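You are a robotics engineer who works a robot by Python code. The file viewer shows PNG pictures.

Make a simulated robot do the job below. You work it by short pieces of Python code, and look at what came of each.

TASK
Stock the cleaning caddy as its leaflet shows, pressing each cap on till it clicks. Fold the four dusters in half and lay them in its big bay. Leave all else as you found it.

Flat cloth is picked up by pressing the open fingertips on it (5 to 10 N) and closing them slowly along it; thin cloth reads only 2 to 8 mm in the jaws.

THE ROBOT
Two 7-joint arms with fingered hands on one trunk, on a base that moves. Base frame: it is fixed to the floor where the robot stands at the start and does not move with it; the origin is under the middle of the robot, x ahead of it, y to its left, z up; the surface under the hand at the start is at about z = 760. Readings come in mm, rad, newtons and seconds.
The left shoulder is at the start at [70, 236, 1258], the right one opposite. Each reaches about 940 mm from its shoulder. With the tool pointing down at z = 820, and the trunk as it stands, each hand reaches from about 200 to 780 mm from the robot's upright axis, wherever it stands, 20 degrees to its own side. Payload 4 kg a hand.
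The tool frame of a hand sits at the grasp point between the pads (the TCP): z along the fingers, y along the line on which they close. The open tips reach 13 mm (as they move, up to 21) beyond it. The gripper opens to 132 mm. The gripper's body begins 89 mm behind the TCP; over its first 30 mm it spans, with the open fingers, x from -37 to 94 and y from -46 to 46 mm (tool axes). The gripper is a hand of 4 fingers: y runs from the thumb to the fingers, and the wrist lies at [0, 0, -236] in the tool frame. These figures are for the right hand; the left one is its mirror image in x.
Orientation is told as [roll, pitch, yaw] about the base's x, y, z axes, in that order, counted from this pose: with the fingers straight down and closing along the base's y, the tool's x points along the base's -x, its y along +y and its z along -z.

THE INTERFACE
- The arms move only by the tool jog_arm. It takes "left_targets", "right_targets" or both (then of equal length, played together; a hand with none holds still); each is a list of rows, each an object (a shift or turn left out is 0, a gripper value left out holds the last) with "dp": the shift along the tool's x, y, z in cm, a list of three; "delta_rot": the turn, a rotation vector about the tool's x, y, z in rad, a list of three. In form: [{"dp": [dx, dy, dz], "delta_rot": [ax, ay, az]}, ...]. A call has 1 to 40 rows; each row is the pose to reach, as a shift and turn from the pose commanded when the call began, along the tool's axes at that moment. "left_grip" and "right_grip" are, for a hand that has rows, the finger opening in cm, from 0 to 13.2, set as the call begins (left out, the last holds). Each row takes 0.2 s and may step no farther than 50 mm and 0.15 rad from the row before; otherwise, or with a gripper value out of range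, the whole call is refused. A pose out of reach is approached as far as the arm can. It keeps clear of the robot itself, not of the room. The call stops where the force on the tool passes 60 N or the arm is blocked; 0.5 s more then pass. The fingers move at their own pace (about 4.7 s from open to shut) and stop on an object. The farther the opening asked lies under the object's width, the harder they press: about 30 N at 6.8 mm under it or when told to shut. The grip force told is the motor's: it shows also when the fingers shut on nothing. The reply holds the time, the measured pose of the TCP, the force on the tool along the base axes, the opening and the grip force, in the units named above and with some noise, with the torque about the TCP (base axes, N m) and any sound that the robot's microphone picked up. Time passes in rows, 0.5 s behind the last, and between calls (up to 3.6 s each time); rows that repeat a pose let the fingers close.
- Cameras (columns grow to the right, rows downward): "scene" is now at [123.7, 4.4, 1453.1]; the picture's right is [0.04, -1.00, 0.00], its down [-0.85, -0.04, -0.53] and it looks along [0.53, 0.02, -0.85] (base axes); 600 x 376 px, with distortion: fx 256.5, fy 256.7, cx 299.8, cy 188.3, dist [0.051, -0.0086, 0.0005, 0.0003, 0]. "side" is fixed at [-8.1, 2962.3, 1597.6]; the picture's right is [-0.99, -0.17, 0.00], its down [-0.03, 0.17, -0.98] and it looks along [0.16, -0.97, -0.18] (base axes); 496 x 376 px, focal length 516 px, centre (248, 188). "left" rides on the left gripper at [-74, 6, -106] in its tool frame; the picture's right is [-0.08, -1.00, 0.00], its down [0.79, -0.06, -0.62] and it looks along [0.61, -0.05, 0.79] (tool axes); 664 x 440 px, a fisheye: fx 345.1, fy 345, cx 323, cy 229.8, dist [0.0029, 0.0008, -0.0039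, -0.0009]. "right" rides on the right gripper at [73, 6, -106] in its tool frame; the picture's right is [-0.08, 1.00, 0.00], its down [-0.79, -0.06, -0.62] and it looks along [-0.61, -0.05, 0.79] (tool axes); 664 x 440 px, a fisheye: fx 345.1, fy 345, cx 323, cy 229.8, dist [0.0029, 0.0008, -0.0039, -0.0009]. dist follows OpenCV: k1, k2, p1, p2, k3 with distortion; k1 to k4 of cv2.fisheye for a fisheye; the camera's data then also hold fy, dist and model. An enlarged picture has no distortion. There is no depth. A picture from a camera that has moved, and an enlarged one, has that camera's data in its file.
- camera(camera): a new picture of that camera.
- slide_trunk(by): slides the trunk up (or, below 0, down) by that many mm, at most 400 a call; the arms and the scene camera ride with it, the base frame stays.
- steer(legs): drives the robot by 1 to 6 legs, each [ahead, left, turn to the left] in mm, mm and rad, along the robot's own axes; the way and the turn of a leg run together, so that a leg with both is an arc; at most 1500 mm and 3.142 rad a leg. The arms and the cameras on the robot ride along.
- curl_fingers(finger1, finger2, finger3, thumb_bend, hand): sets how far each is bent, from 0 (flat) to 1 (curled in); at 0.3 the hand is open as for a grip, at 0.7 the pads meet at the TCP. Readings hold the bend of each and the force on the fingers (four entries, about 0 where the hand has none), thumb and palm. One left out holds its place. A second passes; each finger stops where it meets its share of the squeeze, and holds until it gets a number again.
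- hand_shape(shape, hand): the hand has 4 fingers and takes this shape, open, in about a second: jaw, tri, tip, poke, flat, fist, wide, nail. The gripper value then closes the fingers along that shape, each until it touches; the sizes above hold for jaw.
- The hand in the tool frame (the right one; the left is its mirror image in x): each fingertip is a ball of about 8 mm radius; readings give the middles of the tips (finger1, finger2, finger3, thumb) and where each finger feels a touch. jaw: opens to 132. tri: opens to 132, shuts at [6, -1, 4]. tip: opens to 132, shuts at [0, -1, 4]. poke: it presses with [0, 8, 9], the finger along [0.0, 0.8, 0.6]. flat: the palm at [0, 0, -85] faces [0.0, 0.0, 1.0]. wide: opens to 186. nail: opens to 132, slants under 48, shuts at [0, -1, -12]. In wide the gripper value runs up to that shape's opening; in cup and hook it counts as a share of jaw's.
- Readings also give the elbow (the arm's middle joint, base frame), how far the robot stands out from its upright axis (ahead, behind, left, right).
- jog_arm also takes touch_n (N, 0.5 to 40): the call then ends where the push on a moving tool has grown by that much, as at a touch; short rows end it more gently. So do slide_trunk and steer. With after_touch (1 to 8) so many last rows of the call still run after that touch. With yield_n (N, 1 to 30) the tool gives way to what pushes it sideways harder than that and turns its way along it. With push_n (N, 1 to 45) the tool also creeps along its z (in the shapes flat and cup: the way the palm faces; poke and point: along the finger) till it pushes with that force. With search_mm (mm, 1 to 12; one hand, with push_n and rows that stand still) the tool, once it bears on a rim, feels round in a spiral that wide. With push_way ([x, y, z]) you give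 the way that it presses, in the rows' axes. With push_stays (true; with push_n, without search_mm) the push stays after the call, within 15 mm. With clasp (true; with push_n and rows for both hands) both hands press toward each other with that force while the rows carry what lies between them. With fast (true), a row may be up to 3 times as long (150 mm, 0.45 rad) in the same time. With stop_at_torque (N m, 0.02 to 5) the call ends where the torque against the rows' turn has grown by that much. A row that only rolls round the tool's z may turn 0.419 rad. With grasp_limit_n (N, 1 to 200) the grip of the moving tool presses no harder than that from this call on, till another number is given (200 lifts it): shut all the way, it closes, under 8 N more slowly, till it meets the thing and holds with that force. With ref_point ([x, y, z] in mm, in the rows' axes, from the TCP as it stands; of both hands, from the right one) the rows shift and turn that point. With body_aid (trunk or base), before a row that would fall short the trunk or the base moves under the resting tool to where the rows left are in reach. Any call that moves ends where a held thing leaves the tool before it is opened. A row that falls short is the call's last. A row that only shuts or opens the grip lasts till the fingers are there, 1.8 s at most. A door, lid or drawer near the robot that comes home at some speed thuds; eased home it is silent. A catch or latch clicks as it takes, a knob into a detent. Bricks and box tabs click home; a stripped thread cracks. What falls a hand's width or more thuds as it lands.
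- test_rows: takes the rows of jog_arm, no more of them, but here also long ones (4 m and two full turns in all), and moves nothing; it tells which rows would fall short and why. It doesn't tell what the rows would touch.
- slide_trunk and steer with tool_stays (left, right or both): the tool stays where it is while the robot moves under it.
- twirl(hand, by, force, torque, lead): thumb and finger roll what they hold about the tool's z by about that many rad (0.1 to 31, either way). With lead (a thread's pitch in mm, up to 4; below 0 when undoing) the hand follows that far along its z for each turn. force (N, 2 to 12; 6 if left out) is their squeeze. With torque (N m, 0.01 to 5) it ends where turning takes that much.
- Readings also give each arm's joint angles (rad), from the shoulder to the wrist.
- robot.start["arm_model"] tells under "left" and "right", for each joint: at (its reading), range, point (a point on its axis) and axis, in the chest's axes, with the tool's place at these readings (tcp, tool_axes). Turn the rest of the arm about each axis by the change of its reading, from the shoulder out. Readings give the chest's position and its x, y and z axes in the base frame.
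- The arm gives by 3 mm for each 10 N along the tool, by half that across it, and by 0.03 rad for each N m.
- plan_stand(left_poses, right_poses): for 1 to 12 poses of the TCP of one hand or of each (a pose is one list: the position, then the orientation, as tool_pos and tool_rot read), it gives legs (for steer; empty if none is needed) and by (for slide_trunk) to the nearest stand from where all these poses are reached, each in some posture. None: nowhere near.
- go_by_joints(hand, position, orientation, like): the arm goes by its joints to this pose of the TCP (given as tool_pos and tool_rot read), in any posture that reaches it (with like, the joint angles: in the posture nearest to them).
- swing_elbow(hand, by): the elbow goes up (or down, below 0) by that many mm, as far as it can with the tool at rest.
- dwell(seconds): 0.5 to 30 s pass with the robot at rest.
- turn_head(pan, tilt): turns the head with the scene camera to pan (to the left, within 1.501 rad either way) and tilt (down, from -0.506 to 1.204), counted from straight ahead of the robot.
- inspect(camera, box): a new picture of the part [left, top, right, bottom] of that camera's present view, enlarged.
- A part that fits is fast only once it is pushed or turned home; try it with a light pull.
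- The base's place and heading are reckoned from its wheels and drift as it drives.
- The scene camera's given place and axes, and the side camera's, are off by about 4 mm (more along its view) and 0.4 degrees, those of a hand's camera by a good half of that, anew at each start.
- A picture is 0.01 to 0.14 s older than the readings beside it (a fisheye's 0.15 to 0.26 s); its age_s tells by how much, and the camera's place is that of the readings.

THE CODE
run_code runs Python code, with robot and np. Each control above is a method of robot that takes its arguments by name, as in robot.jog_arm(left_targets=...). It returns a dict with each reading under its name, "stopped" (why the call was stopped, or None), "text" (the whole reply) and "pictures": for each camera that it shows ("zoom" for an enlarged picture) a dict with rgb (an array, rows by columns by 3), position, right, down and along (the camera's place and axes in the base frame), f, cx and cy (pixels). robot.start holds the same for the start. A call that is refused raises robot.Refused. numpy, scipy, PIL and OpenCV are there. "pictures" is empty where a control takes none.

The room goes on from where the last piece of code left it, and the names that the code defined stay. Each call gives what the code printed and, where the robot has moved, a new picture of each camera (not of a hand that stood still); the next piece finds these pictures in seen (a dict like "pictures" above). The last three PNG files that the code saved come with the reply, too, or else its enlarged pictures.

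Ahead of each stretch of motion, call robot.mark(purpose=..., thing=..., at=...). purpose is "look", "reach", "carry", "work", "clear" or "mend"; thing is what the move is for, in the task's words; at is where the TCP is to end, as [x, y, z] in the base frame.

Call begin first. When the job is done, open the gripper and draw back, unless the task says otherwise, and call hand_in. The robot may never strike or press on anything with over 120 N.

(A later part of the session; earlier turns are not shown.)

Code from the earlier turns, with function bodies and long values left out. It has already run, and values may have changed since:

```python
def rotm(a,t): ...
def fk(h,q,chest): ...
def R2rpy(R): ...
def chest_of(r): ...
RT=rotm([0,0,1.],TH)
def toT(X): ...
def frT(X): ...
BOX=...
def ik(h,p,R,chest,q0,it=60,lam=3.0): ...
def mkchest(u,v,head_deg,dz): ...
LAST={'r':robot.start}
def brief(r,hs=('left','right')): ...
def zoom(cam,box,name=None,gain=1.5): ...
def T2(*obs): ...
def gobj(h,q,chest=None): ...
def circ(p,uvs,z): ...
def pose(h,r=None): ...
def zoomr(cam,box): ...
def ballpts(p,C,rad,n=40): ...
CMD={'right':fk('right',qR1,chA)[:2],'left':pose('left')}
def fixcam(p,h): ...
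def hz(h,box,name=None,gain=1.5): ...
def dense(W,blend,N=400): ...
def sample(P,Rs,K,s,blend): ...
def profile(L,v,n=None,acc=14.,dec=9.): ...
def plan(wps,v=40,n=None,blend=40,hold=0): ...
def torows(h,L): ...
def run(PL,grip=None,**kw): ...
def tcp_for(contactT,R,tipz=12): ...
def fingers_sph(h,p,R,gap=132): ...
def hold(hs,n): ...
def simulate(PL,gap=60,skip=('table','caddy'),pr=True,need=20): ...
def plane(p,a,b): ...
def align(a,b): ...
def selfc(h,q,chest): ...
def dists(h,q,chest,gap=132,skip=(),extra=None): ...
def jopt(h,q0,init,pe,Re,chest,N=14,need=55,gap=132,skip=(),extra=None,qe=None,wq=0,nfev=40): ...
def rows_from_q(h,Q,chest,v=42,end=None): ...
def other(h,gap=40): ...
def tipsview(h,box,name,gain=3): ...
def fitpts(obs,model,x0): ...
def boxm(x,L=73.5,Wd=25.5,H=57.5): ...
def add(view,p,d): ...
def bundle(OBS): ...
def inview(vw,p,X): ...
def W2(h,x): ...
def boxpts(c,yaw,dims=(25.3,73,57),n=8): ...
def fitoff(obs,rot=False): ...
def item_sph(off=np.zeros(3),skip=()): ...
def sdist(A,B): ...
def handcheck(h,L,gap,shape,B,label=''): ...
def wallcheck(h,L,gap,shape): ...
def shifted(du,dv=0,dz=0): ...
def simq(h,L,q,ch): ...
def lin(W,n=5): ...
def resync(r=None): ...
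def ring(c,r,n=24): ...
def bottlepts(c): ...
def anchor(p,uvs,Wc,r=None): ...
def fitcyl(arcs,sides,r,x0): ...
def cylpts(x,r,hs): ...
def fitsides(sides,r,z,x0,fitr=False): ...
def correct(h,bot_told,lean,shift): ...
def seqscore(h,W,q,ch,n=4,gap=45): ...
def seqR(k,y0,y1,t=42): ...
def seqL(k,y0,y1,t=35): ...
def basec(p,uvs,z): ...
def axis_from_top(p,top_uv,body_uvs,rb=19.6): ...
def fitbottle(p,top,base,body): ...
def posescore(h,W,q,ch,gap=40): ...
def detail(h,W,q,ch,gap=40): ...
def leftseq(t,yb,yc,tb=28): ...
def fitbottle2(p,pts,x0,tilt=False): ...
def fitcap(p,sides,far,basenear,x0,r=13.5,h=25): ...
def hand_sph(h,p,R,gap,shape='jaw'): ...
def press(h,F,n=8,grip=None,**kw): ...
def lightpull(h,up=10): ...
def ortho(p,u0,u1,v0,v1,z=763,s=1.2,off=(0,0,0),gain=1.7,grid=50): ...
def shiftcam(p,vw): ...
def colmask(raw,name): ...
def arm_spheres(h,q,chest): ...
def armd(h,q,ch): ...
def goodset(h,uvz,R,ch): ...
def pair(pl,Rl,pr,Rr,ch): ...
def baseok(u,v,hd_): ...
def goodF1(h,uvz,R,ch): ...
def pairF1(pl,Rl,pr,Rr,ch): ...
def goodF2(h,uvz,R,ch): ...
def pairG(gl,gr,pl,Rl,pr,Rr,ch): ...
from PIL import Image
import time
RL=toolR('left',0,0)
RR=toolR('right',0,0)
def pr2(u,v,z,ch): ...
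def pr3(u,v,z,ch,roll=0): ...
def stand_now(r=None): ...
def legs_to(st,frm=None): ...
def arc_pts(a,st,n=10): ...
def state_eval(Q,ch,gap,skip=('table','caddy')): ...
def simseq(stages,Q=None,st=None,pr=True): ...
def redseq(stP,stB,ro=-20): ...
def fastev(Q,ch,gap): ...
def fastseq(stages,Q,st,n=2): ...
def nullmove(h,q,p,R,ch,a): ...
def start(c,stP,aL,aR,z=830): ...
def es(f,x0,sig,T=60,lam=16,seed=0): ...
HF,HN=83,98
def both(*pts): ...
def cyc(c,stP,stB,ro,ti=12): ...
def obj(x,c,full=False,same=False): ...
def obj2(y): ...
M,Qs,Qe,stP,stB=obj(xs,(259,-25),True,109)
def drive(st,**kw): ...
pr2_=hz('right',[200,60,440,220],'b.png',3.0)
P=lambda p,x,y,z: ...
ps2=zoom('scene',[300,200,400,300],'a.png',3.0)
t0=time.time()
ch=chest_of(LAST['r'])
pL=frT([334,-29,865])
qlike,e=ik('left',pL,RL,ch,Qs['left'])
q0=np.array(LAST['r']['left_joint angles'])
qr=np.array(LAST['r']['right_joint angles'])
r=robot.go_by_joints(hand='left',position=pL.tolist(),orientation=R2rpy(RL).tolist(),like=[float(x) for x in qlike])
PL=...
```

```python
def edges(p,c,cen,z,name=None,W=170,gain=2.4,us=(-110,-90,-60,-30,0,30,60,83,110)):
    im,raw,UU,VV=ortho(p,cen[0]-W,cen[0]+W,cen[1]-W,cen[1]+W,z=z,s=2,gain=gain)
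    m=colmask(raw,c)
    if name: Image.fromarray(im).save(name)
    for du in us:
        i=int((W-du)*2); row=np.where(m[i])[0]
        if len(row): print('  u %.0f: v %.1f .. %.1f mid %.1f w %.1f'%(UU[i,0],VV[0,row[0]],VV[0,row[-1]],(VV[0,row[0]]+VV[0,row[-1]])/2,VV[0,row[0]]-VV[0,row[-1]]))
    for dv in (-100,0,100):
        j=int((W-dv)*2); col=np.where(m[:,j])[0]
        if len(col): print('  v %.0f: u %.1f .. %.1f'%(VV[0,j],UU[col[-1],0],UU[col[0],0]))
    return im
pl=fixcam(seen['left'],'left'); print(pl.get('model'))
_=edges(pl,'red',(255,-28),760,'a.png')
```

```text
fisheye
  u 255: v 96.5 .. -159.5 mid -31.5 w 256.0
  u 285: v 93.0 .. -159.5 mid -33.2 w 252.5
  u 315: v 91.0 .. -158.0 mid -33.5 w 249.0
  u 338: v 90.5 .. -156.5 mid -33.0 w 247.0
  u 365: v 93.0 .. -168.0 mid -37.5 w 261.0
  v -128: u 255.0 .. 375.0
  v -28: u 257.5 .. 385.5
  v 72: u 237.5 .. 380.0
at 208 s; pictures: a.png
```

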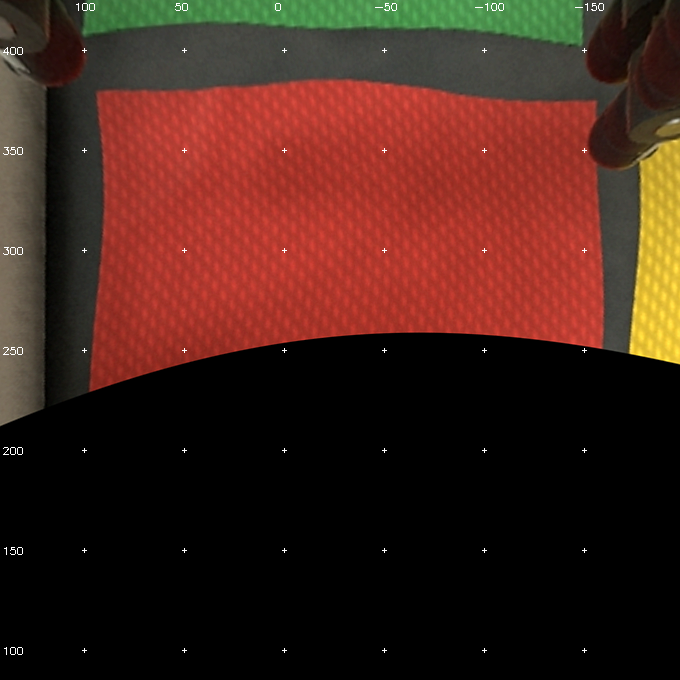

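```python
PL=plan({'left':[(frT([336,-32,840]),RL),(frT([338,-33,812]),RL)],'right':[(frT([130,-35,890]),RR),(frT([160,-25,812]),RR)]},v=40,blend=60)
simulate(PL,60)
r=run(PL,{'left':50,'right':50})
prr=fixcam(robot.camera(camera='right')['pictures']['right'],'right')
_=edges(prr,'red',(255,-28),763,'a.png',us=(-120,-110,-98,-80,-60,-30,0))
```

```text
sim left 11 rows clear (77, 'chest', 4, 0) margin (0.32, 2, 10) err 0.2 q [ 0.65 -0.08 -0.09  0.84  0.11 -1.49 -0.68]
 sim right 11 rows clear (103, 'bottles', 24, 10) margin (0.24, 5, 0) err 0.1 q [ 1.31 -0.12 -2.07  0.94 -1.05  0.05  0.26]
t=211.8 stopped=None base=[-239.0, 352.9, -0.797]
 left T[337.9 -32.2 811.9] rot[-0.001  0.    -3.063] F[ 0.1 -0.8 -0.1] gap 49.6 gf 0.1 q[ 0.63 -0.08 -0.1   0.86  0.1  -1.5  -0.67]
 right T[159.5 -24.7 812.4] rot[0.002 0.    0.077] F[-0.1 -0.2 -0.4] gap 50.6 gf 0.0 q[ 1.31 -0.1  -2.04  0.97 -1.06  0.02  0.26] ["left joints allow a turn about the tool's z of: [3.665, -1.745]", "right joints allow a turn about the tool's z of: [4.014, -3.665]", 'stops so far: 1']
    left off target [-0.1  0.8 -0.1] clear [('chest', 80, 4), ('bottles', 111, 27)]
    right off target [-0.5  0.3  0.4] clear [('bottles', 103, 21), ('chest', 146, 4)]
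  u 135: v 97.5 .. -147.0 mid -24.8 w 244.5
  u 145: v 96.0 .. -147.5 mid -25.8 w 243.5
  u 157: v 95.0 .. -148.0 mid -26.5 w 243.0
  u 175: v 93.5 .. -150.0 mid -28.2 w 243.5
  u 195: v 9.5 .. -153.0 mid -71.8 w 162.5
  u 225: v 9.0 .. -83.5 mid -37.2 w 92.5
  u 255: v 34.5 .. -117.0 mid -41.2 w 151.5
  v -128: u 120.5 .. 361.5
  v -28: u 128.5 .. 378.0
  v 72: u 131.5 .. 377.5
at 212 s; pictures: scene, right, left, side, a.png
```

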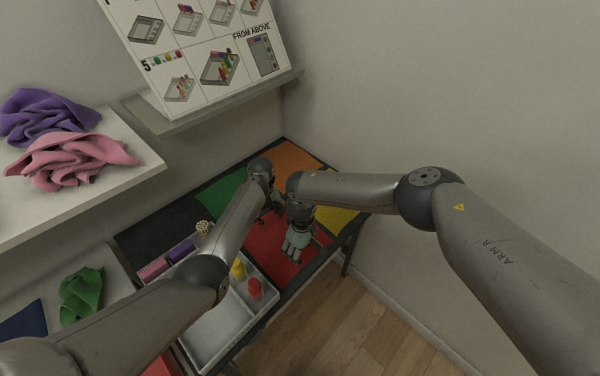

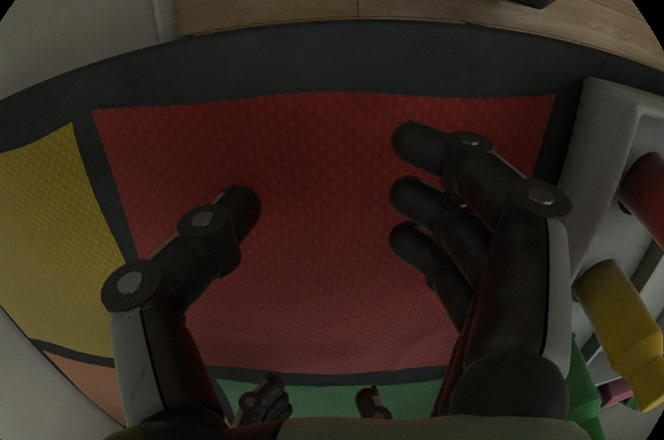

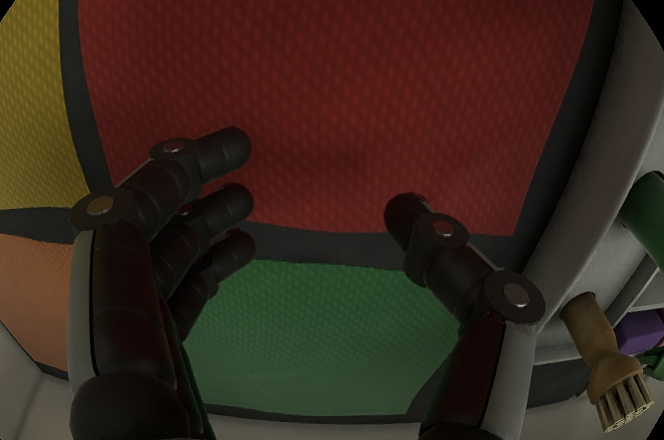

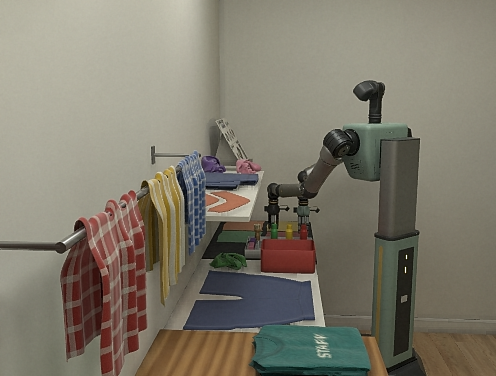

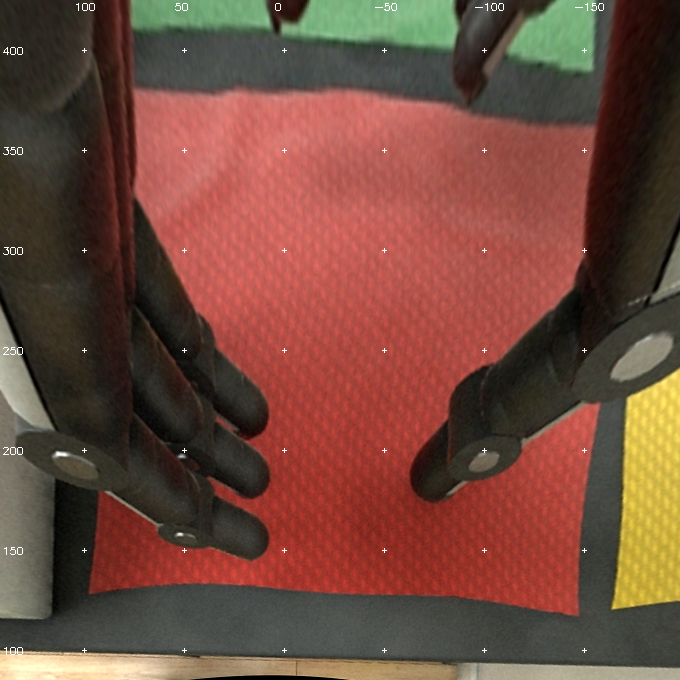

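```python
PL=plan({'left':[(frT([338,-33.5,778]),RL)],'right':[(frT([160,-24.7,779]),RR)]},v=25)
simulate(PL,50)
robot.mark(purpose='reach',thing='red duster',at=frT([338,-33.5,772]).tolist())
r=run(PL)
def fing(r):
    for h in ('left','right'): print('  ',h,'ff',r[h+'_finger forces'],'tips',r[h+'_fingertips'],'mean',r.get(h+'_mean force'))
r=run(hold(['left','right'],6),push_n=7); fing(r)
```

```text
sim left 4 rows clear (82, 'chest', 4, 0) margin (0.31, 2, 1) err 0.1 q [ 0.69 -0.09 -0.08  0.66  0.09 -1.36 -0.66]
 sim right 4 rows clear (104, 'bottles', 21, 0) margin (0.24, 2, 3) err 0.0 q [ 1.23 -0.17 -2.1   0.8  -1.01  0.06  0.2 ]
t=213.1 stopped=None base=[-239.0, 352.9, -0.797]
 left T[338.5 -34.1 777.9] rot[-0.001 -0.002 -3.063] F[ 0.1 -0.9  0. ] gap 49.6 gf 0.0 q[ 0.68 -0.09 -0.08  0.69  0.09 -1.37 -0.66]
 right T[159.5 -24.6 779.2] rot[0.002 0.002 0.077] F[ 0.3 -0.2  0.2] gap 50.6 gf 0.0 q[ 1.24 -0.15 -2.08  0.84 -1.01  0.04  0.21] ["left joints allow a turn about the tool's z of: [3.316, -1.396]", "right joints allow a turn about the tool's z of: [4.363, -3.491]", 'stops so far: 1']
    left off target [ 0.5 -0.6 -0.1] clear [('chest', 86, 4), ('bottles', 112, 27)]
    right off target [-0.5  0.1  0.2] clear [('bottles', 103, 21), ('chest', 136, 4)]
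t=214.4 stopped=None base=[-239.0, 352.9, -0.797]
 left T[337.4 -34.3 772.5] rot[-0.003  0.    -3.062] F[-1.   0.4  8.3] gap 50.2 gf 0.1 q[ 0.7  -0.09 -0.08  0.63  0.09 -1.34 -0.65]
 right T[160.  -23.5 773.9] rot[ 0.007 -0.002  0.078] F[-1.2 -0.1  7.7] gap 50.4 gf 0.1 q[ 1.22 -0.16 -2.09  0.8  -1.    0.06  0.19] ["left joints allow a turn about the tool's z of: [3.142, -4.363]", "right joints allow a turn about the tool's z of: [4.363, -3.491]", 'stops so far: 1']
    left off target [-0.6 -0.8 -5.5] clear [('chest', 89, 4), ('bottles', 114, 27)]
    right off target [ 0.   1.2 -5.1] clear [('bottles', 102, 21), ('chest', 133, 4)]
   left ff [0.0, 0.1, 0.0, 0.0, 0.0, 0.1] tips [[-23.0, 33.2, 5.1], [-0.1, 33.0, 5.2], [22.3, 32.9, 5.8], [0.2, -35.0, 3.7]] mean [-0.59, -0.21, 3.76]
   right ff [0.1, 0.1, 0.0, 0.0, 0.0, 0.1] tips [[23.8, 33.2, 5.0], [-0.4, 31.6, 5.0], [-22.5, 33.4, 5.3], [-0.5, -34.9, 2.4]] mean [-0.55, 0.05, 3.81]
at 214 s; pictures: scene, right, left, side
```

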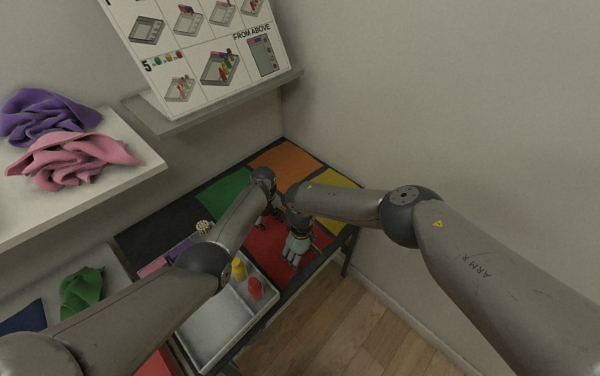

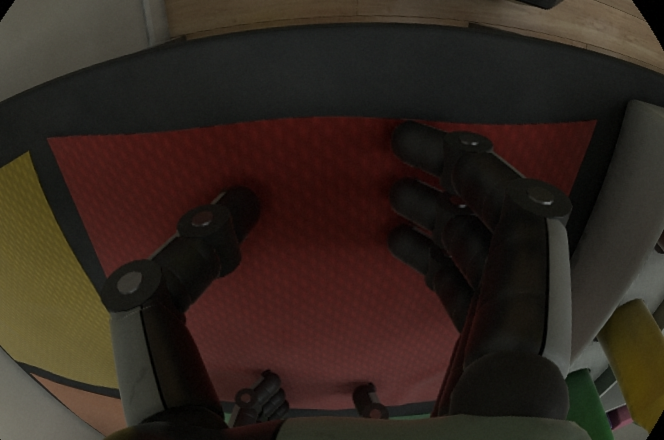

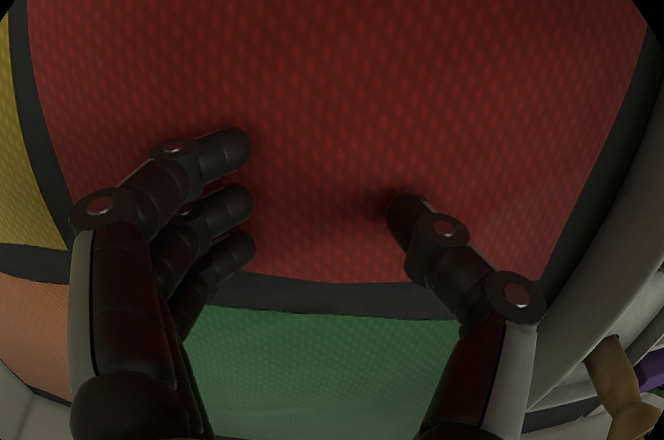

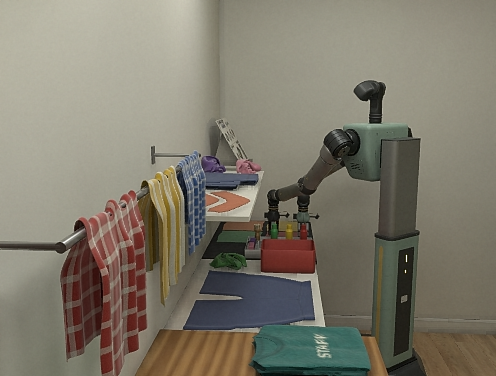

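```python
r=LAST['r']
for h in ('left','right'):
    print(h,'F',np.array(r[h+'_ft_force'])@RT,'T',(np.array(r[h+'_torque'])@RT).round(3),r.get(h+'_touch'))
a=hz('right',[180,130,480,290],None); b=hz('left',[160,120,460,280],None)
Image.fromarray(np.clip(np.hstack([a['rgb'],b['rgb']]).astype(float)*3.2,0,255).astype(np.uint8)).save('a.png')
```

```text
left F [-0.965  0.479  8.3  ] T [0.263 0.029 0.05 ] None
right F [-1.204 -0.003  7.7  ] T [0.182 0.015 0.04 ] None
at 214 s; pictures: a.png
```

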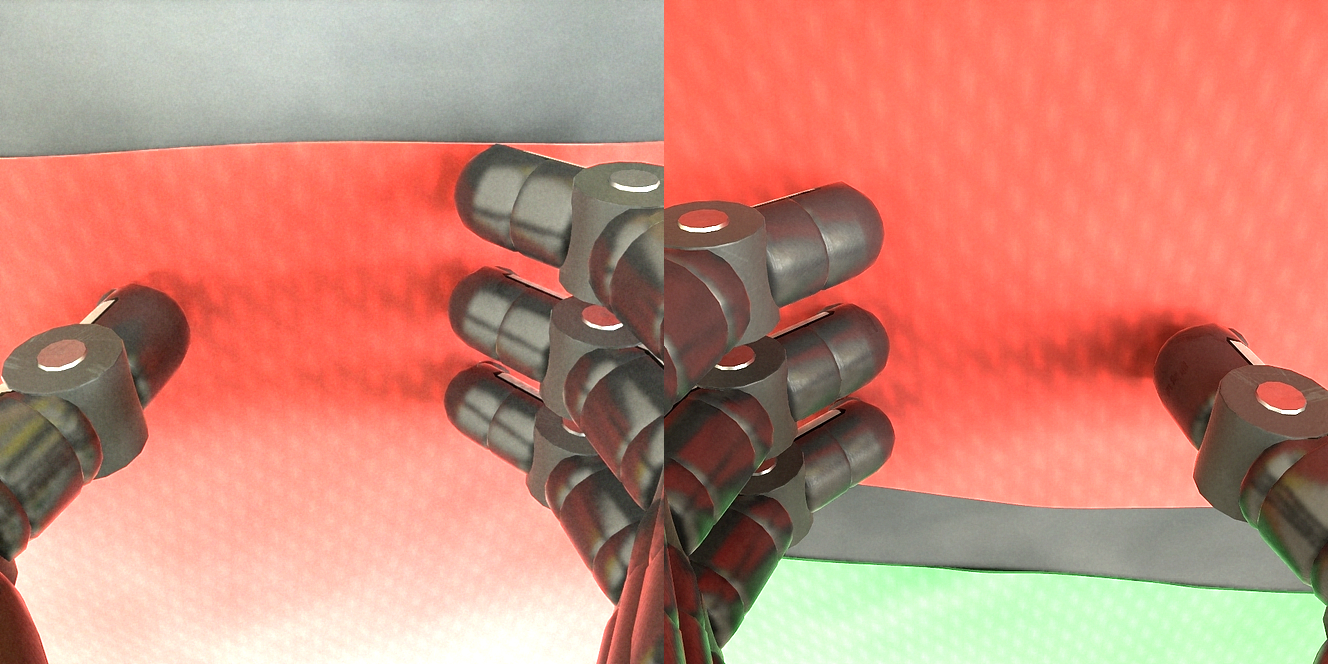

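```python
def cop(r):
    out={}
    for h in ('left','right'):
        F=np.array(r[h+'_ft_force'])@RT; T=np.array(r[h+'_torque'])@RT
        out[h]=((T[0]-0.013*F[1])/max(F[2],1)*1000,-(T[1]+0.013*F[0])/max(F[2],1)*1000); print('  ',h,'F',F.round(1),'cop v %.0f u %.0f'%out[h])
    return out
def rollrows(d,n):
    return {h:[(CMD[h][0],rotm(RT[:,0],d[h])@CMD[h][1])]*n for h in d}
robot.mark(purpose='work',thing='red duster',at=frT([338,-33.5,772]).tolist())
r=run(rollrows({'left':0.016,'right':0.008},3),push_n=8); _=cop(r)
```

```text
t=215.5 stopped=None base=[-239.0, 352.9, -0.797]
 left T[337.5 -34.8 772.7] rot[-0.009  0.    -3.061] F[-0.7  0.3  6.8] gap 49.6 gf 0.0 q[ 0.71 -0.09 -0.08  0.61  0.09 -1.33 -0.65]
 right T[159.8 -24.4 773.8] rot[0.016 0.002 0.081] F[-1.2  0.1  8.8] gap 51.0 gf 0.2 q[ 1.22 -0.17 -2.09  0.78 -1.    0.08  0.18] ["left joints allow a turn about the tool's z of: [3.142, -4.189]", "right joints allow a turn about the tool's z of: [4.363, -3.491]", 'stops so far: 1']
    left off target [ 0.1 -0.5  0.2] clear [('chest', 91, 4), ('bottles', 114, 27)]
    right off target [-0.3 -0.9 -0.1] clear [('bottles', 104, 24), ('chest', 133, 4)]
   left F [-0.7  0.4  6.8] cop v -11 u -13
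   right F [-1.2  0.2  8.8] cop v 26 u -14
at 216 s; pictures: scene, side
```

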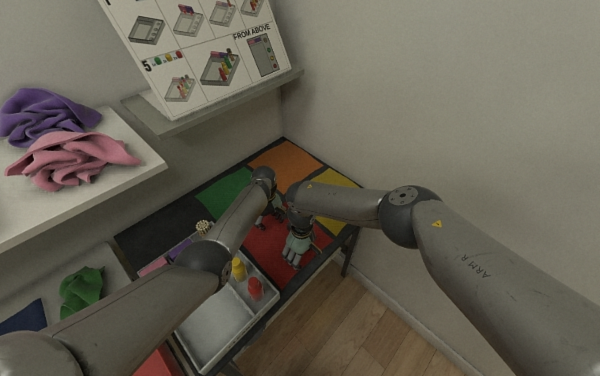

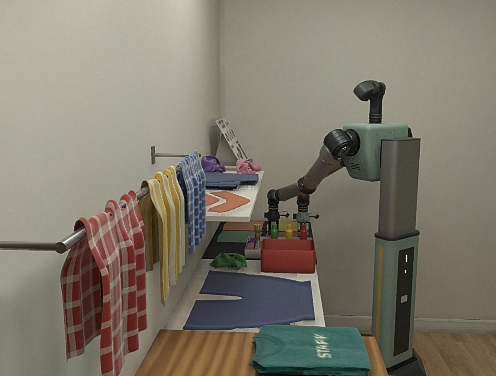

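```python
r=run(rollrows({'left':0.0,'right':0.016},3),push_n=8); _=cop(r)
```

```text
t=216.5 stopped=None base=[-239.0, 352.9, -0.797]
 left T[337.6 -34.8 772.8] rot[-0.009 -0.002 -3.063] F[-2.2  1.2  7.6] gap 49.6 gf 0.0 q[ 0.71 -0.09 -0.08  0.61  0.09 -1.33 -0.65]
 right T[159.9 -24.2 773.7] rot[0.03  0.002 0.08 ] F[-2.  -0.8  7.1] gap 50.0 gf 0.0 q[ 1.22 -0.17 -2.09  0.77 -1.    0.09  0.17] ["left joints allow a turn about the tool's z of: [3.142, -4.189]", "right joints allow a turn about the tool's z of: [4.363, -3.491]", 'stops so far: 1']
    left off target [ 0.1 -0.   0.1] clear [('chest', 91, 4), ('bottles', 114, 27)]
    right off target [ 0.1  0.2 -0.1] clear [('bottles', 104, 24), ('chest', 133, 4)]
   left F [-2.1  1.4  7.6] cop v -13 u -8
   right F [-2.1 -0.6  7.1] cop v 27 u -1
at 216 s; pictures: scene, side
```

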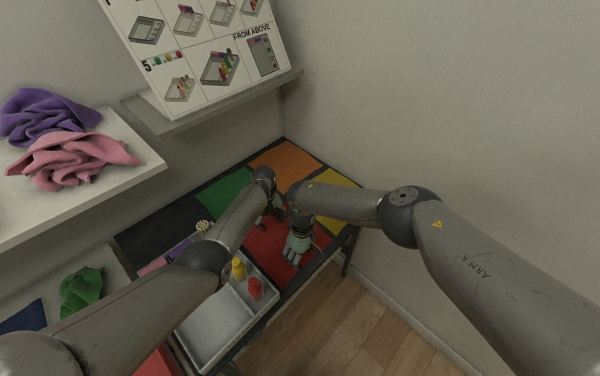

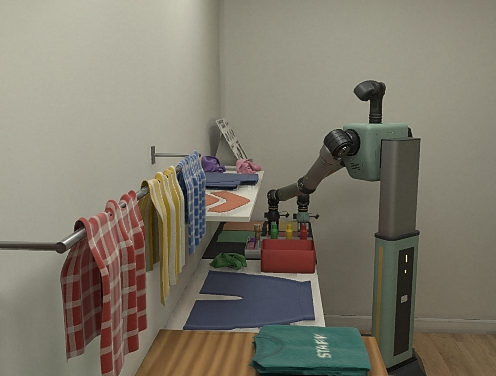

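```python
r=LAST['r']; fing(r)
for h in ('left','right'): print(h,r[h+'_torque'],r[h+'_bend'])
a=hz('right',[200,150,320,260],None); b=hz('left',[350,160,470,270],None)
Image.fromarray(np.clip(np.hstack([a['rgb'],b['rgb']]).astype(float)*2.5,0,255).astype(np.uint8)).save('a.png')
```

```text
left ff [0.1, 0.0, 0.0, 0.1, 0.0, 0.0] tips [[-22.4, 33.1, 5.0], [0.7, 31.6, 5.1], [22.3, 32.9, 5.8], [0.2, -35.0, 3.7]] mean [-2.19, 1.14, 8.44]
   right ff [0.0, 0.0, 0.0, 0.0, 0.0, 0.1] tips [[23.8, 33.2, 5.0], [-0.2, 33.5, 6.2], [-22.5, 33.4, 5.3], [-0.5, -34.9, 2.4]] mean [-0.38, -0.59, 8.0]
left [-0.09, 0.08, -0.08] [0.55, 0.55, 0.55, 0.55]
right [0.18, 0.05, 0.08] [0.55, 0.55, 0.55, 0.54]
at 216 s; pictures: a.png
```

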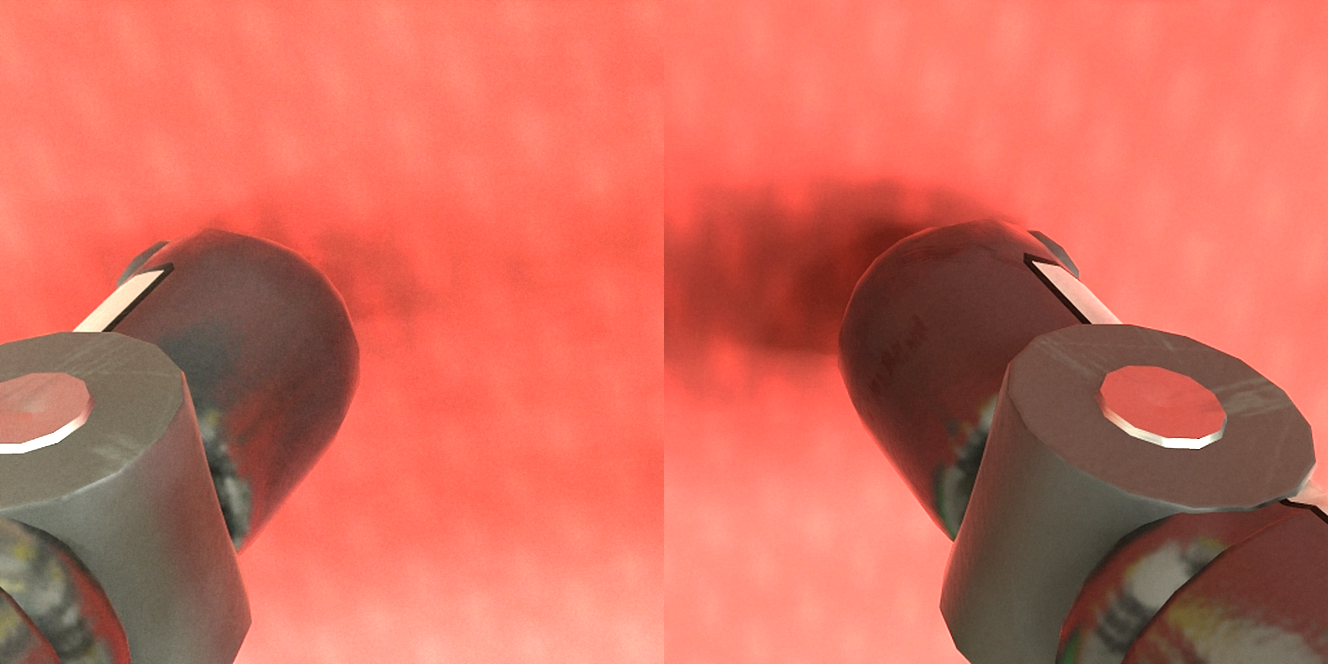

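```python
r=run(rollrows({'left':0.0,'right':0.018},3),push_n=8); _=cop(r); fing(r)
```

```text
t=217.4 stopped=None base=[-239.0, 352.9, -0.797]
 left T[337.5 -34.6 772.7] rot[-0.009 -0.002 -3.063] F[-1.1  1.7  8.6] gap 50.0 gf 0.1 q[ 0.72 -0.09 -0.08  0.6   0.08 -1.33 -0.65]
 right T[159.8 -24.7 773.7] rot[0.032 0.    0.08 ] F[-2.2  0.   9.4] gap 50.0 gf 0.1 q[ 1.22 -0.16 -2.09  0.77 -1.    0.09  0.16] ["left joints allow a turn about the tool's z of: [3.142, -4.189]", "right joints allow a turn about the tool's z of: [4.363, -3.491]", 'stops so far: 1']
    left off target [-0.1  0.2 -0.1] clear [('chest', 91, 4), ('bottles', 114, 27)]
    right off target [-0.  -0.5  0. ] clear [('bottles', 105, 21), ('chest', 133, 4)]
   left F [-1.   1.8  8.6] cop v -11 u -16
   right F [-2.2  0.2  9.4] cop v -38 u -0
   left ff [0.0, 0.0, 0.0, 0.0, 0.1, 0.1] tips [[-22.4, 33.1, 5.0], [0.0, 32.7, 4.8], [22.3, 32.9, 5.8], [0.2, -35.0, 3.7]] mean [-1.62, 1.18, 7.61]
   right ff [0.0, 0.1, 0.0, 0.0, 4.4, 0.1] tips [[23.8, 33.2, 5.0], [-0.2, 33.5, 6.2], [-22.5, 33.4, 5.3], [-0.2, -34.7, 2.5]] mean [-1.95, -0.32, 8.53]
at 217 s; pictures: scene, side
```

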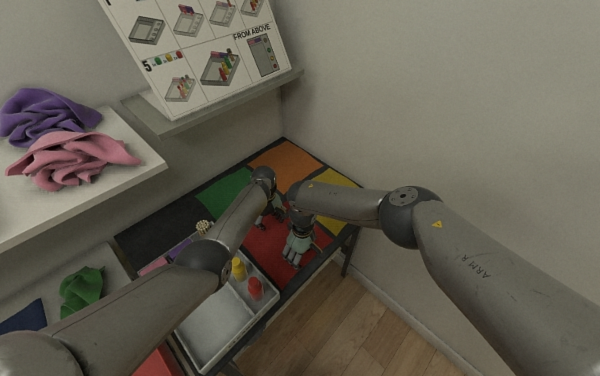

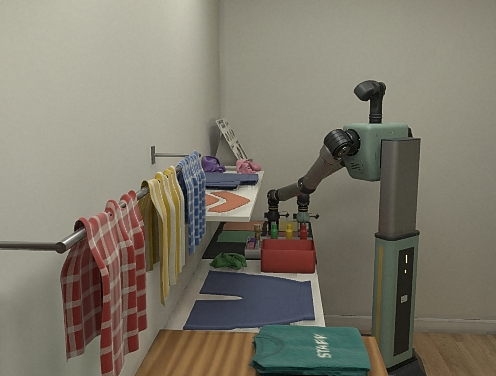

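```python
r=run(rollrows({'left':-0.002,'right':-0.010},11),{'left':0,'right':0},push_n=8,grasp_limit_n=25); _=cop(r); fing(r)
```

```text
t=220.1 stopped=None base=[-239.0, 352.9, -0.797]
 left T[337.3 -34.  769.1] rot[-0.012 -0.002 -3.06 ] F[-0.1 -1.5  1.8] gap 16.0 gf 25.5 q[ 0.72 -0.09 -0.08  0.59  0.09 -1.32 -0.65]
 right T[160.5 -22.2 773.8] rot[0.035 0.    0.082] F[-0.9  2.9  5.9] gap 26.8 gf 24.8 q[ 1.22 -0.16 -2.08  0.78 -1.    0.09  0.17] ["left joints allow a turn about the tool's z of: [3.142, -4.189]", "right joints allow a turn about the tool's z of: [4.363, -3.491]", 'stops so far: 1']
    left off target [-0.3  0.6 -3.6] clear [('chest', 91, 4), ('bottles', 117, 27)]
    right off target [0.7 2.5 0.1] clear [('bottles', 105, 24), ('chest', 133, 4)]
   left F [-0.2 -1.5  1.8] cop v 60 u 11
   right F [-0.7  3.   5.9] cop v 6 u -3
   left ff [0.0, 0.0, 0.0, 0.0, 0.0, 0.0] tips [[-22.8, 14.1, 1.5], [0.2, 8.9, 1.9], [22.8, -4.4, -1.3], [-0.5, -3.8, -4.8]] mean [-0.57, -2.49, 6.66]
   right ff [0.0, 0.0, 0.0, 0.0, 0.0, 0.0] tips [[23.0, 21.8, 4.8], [0.2, 8.8, 5.9], [-23.2, 12.0, 4.9], [0.1, -28.9, 2.5]] mean [-0.72, 0.82, 8.06]
at 220 s; pictures: scene, right, left, side
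```

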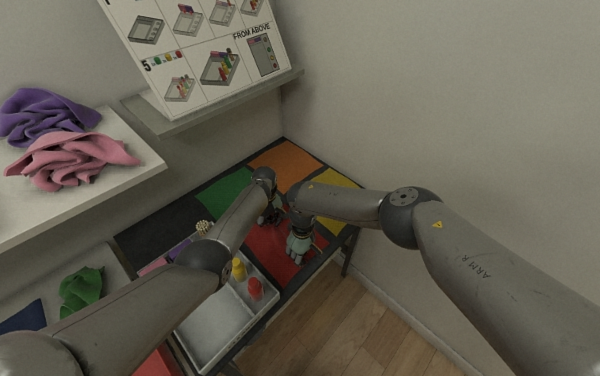

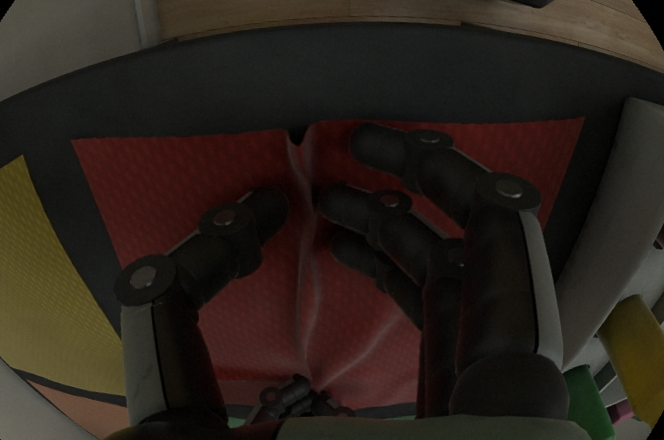

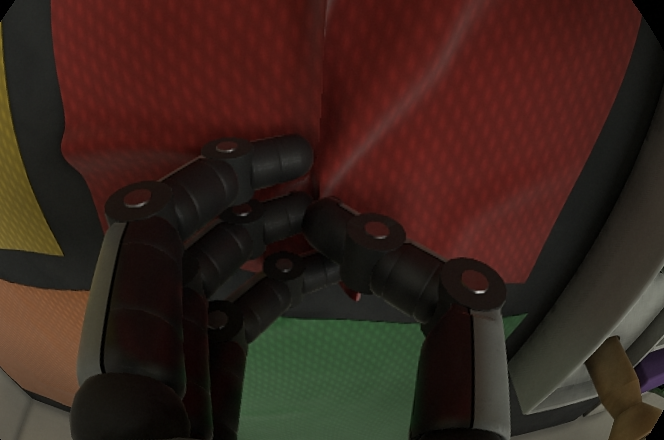

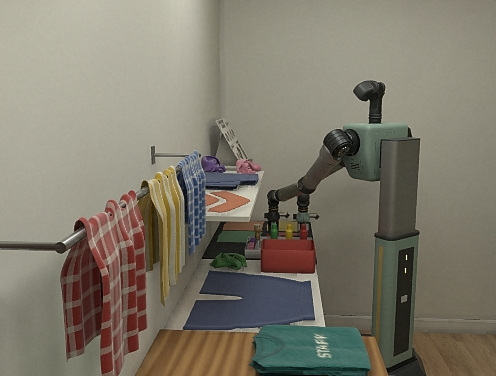

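```python
print(LAST['r']['text'])
a=hz('right',[200,100,420,300],None); b=hz('left',[210,110,430,330],None)
Image.fromarray(np.clip(np.hstack([a['rgb'],b['rgb']]).astype(float)*3,0,255).astype(np.uint8)).save('a.png')
ps=zoom('scene',[235,180,345,300],'b.png',2.2)
```

```text
t: 220.1
left_tool_pos: [338.9, -6.8, 769.1]
left_tool_rot: [-0.012, -0.002, -3.06]
left_ft_force: [-0.1, -1.5, 1.8]
left_mean force: [-0.57, -2.49, 6.66]
left_torque: [0.09, -0.01, 0.02]
left_finger_gap: 16.0
left_gripper_force: 25.5
left_shape: jaw
left_bend: [0.68, 0.71, 0.76, 0.67]
left_finger forces: [0.0, 0.0, 0.0, 0.0, 0.0, 0.0]
left_fingertips: [[-22.8, 14.1, 1.5], [0.2, 8.9, 1.9], [22.8, -4.4, -1.3], [-0.5, -3.8, -4.8]]
left_joint angles: [0.717, -0.094, -0.084, 0.592, 0.087, -1.323, -0.649]
left_elbow: [128.9, 258.9, 1129.2]
right_tool_pos: [161.8, -9.3, 773.8]
right_tool_rot: [0.035, 0.0, 0.082]
right_ft_force: [-0.9, 2.9, 5.9]
right_mean force: [-0.72, 0.82, 8.06]
right_torque: [0.07, 0.03, 0.0]
right_finger_gap: 26.8
right_gripper_force: 24.8
right_shape: jaw
right_bend: [0.62, 0.7, 0.68, 0.57]
right_finger forces: [0.0, 0.0, 0.0, 0.0, 0.0, 0.0]
right_fingertips: [[23.0, 21.8, 4.8], [0.2, 8.8, 5.9], [-23.2, 12.0, 4.9], [0.1, -28.9, 2.5]]
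right_joint angles: [1.22, -0.159, -2.084, 0.782, -1.0, 0.087, 0.168]
right_elbow: [-81.0, -31.8, 1238.0]
left joints allow a turn about the tool's z of: [3.142, -4.189]
right joints allow a turn about the tool's z of: [4.363, -3.491]
trunk travel left (down, up): [-846.0, 94.0]
robot x, y, heading: [-239.0, 352.9, -0.797]
stands out: [720.0, 290.0, 300.0, 300.0]
chest position: [-234.8, 347.4, 1368.1]
chest axes: [[0.6972, -0.7168, -0.0029], [0.7168, 0.6972, -0.0006], [0.0025, -0.0017, 1.0]]
head pan, tilt: [0.08, 0.85]
stops so far: 1
at 221 s; pictures: a.png, b.png
```

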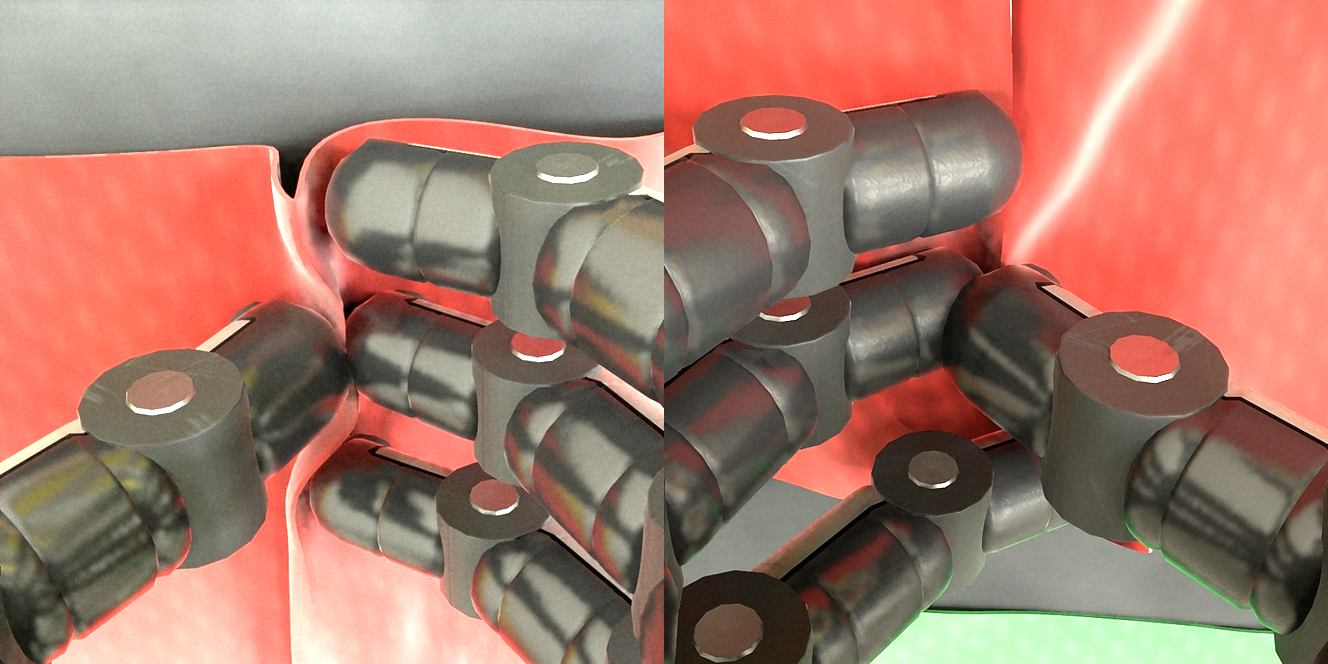

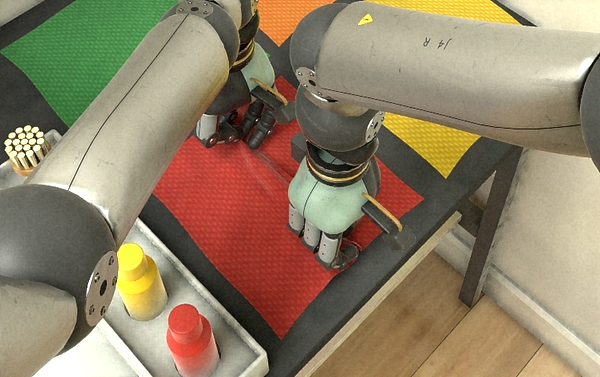

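```python
r=robot.camera(camera='left'); print([k for k in r if k!='pictures']); print(r['text'][:1500])
a=hz('right',[250,340,380,430],None); b=hz('left',[270,160,370,260],None)
Image.fromarray(np.clip(np.hstack([a['rgb'],b['rgb']]).astype(float)*3.5,0,255).astype(np.uint8)).save('a.png')
ps=zoom('scene',[255,198,295,232],'b.png',2.6)
```

```text
['stopped', 'text', 'taken']
taken
at 221 s; pictures: a.png, b.png
```

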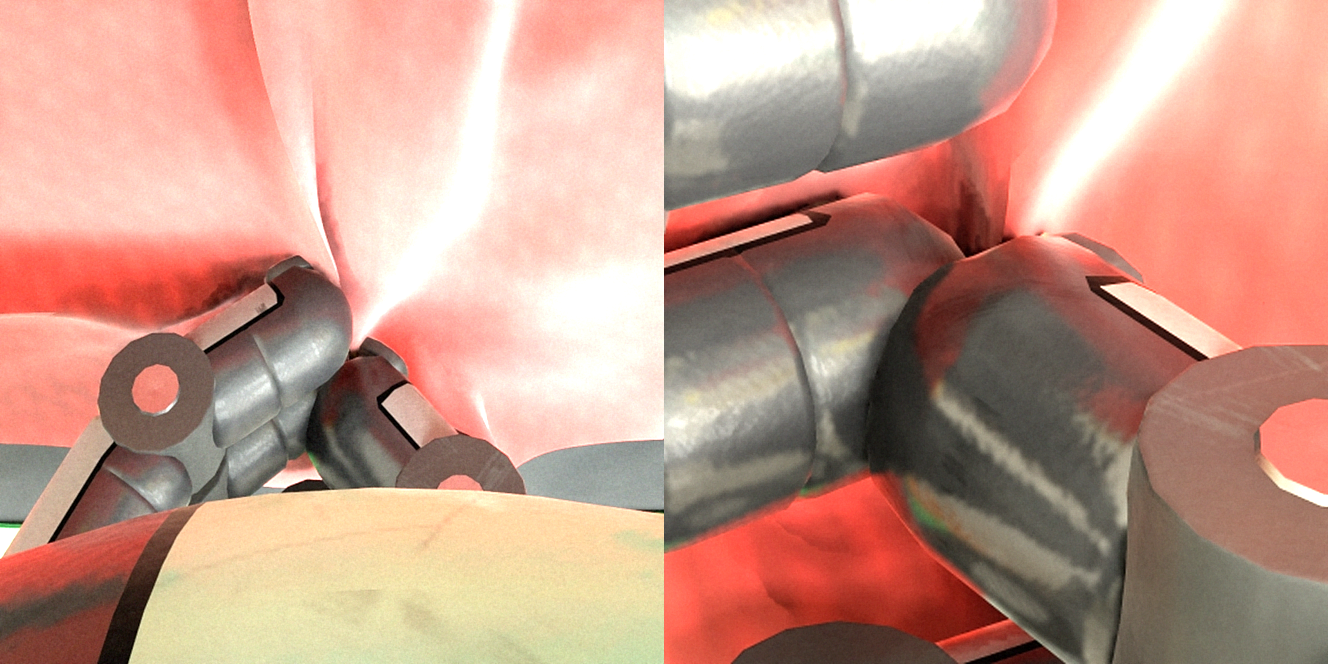

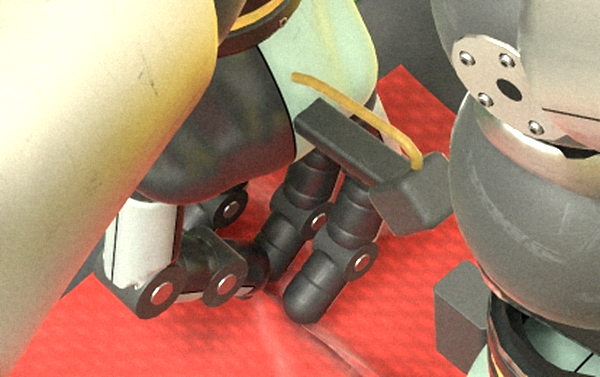

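```python
robot.mark(purpose='work',thing='red duster',at=frT([338,-33,830]).tolist())
PL=plan({'left':[(frT([338,-33,828]),RL)],'right':[(frT([160,-25,830]),RR)]},v=14)
simulate(PL,5)
r=run(PL); fing(r)
```

```text
sim left 6 rows clear (81, 'chest', 4, 5) margin (0.31, 2, 0) err 0.0 q [ 0.64 -0.08 -0.1   0.88  0.1  -1.53 -0.67]
 sim right 6 rows clear (109, 'bottles', 24, 0) margin (0.24, 2, 0) err 0.0 q [ 1.33 -0.09 -2.02  0.98 -1.09  0.03  0.26]
t=222.2 stopped=stopped in row 4 (left hand): the held thing left the tool; the commanded pose is now the measured one base=[-238.9, 352.8, -0.797]
 left T[337.9 -33.1 809. ] rot[-0.009  0.004 -3.061] F[ 0.4 -0.9  0. ] gap 0.0 gf 24.7 q[ 0.64 -0.08 -0.11  0.84  0.1  -1.49 -0.65]
 right T[159.5 -25.9 810.3] rot[0.005 0.002 0.082] F[ 0.1 -0.5 -0.1] gap 2.8 gf 25.4 q[ 1.3  -0.1  -2.03  0.95 -1.06  0.02  0.24] ["left joints allow a turn about the tool's z of: [3.491, -1.745]", "right joints allow a turn about the tool's z of: [4.189, -3.665]", 'stops so far: 1', 'stopped in row 4 (left hand): the held thing left the tool; the commanded pose is now the measured one']
    left off target [ -0.1  -0.1 -19. ] clear [('chest', 81, 4), ('bottles', 119, 27)]
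    right off target [ -0.5  -0.9 -19.7] clear [('bottles', 111, 24), ('chest', 146, 4)]
   left ff [0.0, 0.0, 0.1, 0.0, 0.0, 0.1] tips [[-22.6, 1.9, 0.3], [-0.1, 10.4, 6.0], [23.3, -12.2, -1.1], [-0.1, 1.0, -3.8]] mean None
   right ff [0.0, 0.1, 0.1, 0.1, 0.0, 0.1] tips [[23.2, -3.3, -0.2], [-0.6, 3.9, 6.0], [-23.5, -11.8, -0.8], [-0.6, -11.5, -0.1]] mean None
at 222 s; pictures: scene, right, left, side
```

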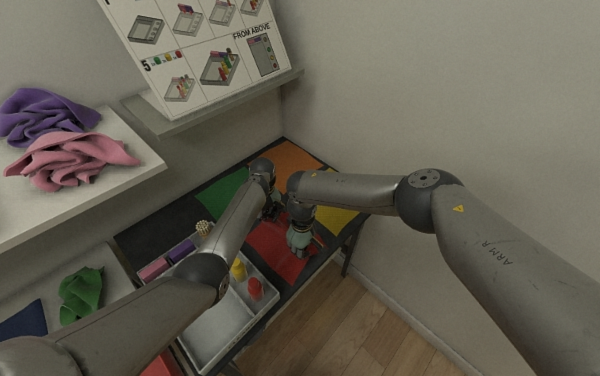

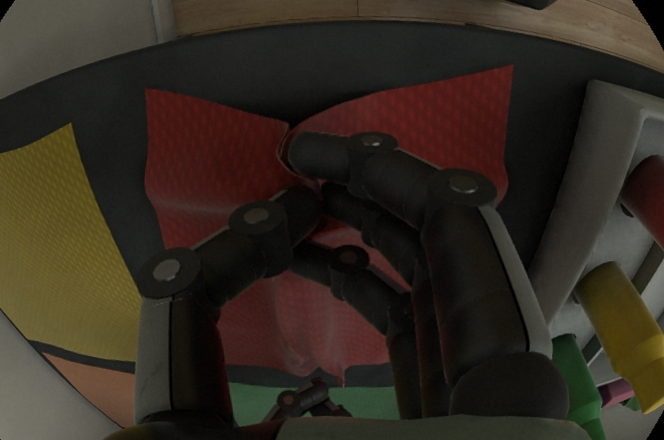

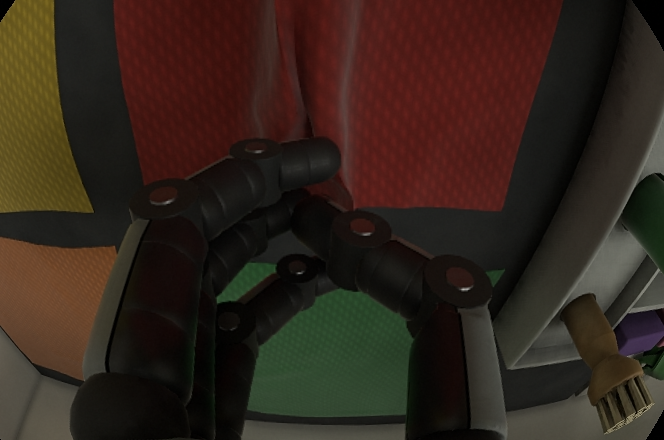

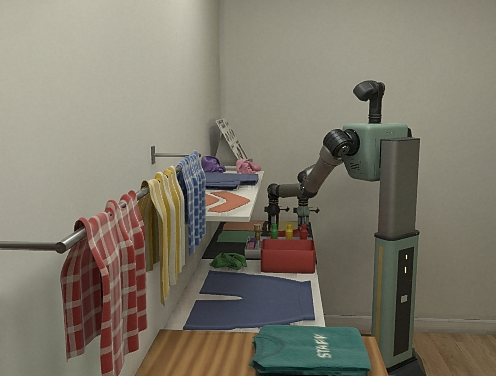

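```python
a=hz('left',[190,0,450,260],None); b=hz('right',[220,260,400,430],None)
Image.fromarray(np.clip(np.hstack([a['rgb'],b['rgb']]).astype(float)*2.4,0,255).astype(np.uint8)).save('a.png')
ps=zoom('scene',[240,190,330,290],'b.png',2.0)
pl=fixcam(robot.camera(camera='left')['pictures']['left'],'left')
_=edges(pl,'red',(255,-28),760,'c.png',us=(30,60,83,110))
```

```text
u 285: v 72.0 .. -132.5 mid -30.2 w 204.5
  u 315: v 72.0 .. -131.0 mid -29.5 w 203.0
  u 338: v 74.5 .. -129.5 mid -27.5 w 204.0
  u 365: v 1.5 .. -21.0 mid -9.8 w 22.5
  v -128: u 258.0 .. 358.0
  v -28: u 262.0 .. 362.5
  v 72: u 237.0 .. 361.5
at 222 s; pictures: a.png, b.png, c.png
```

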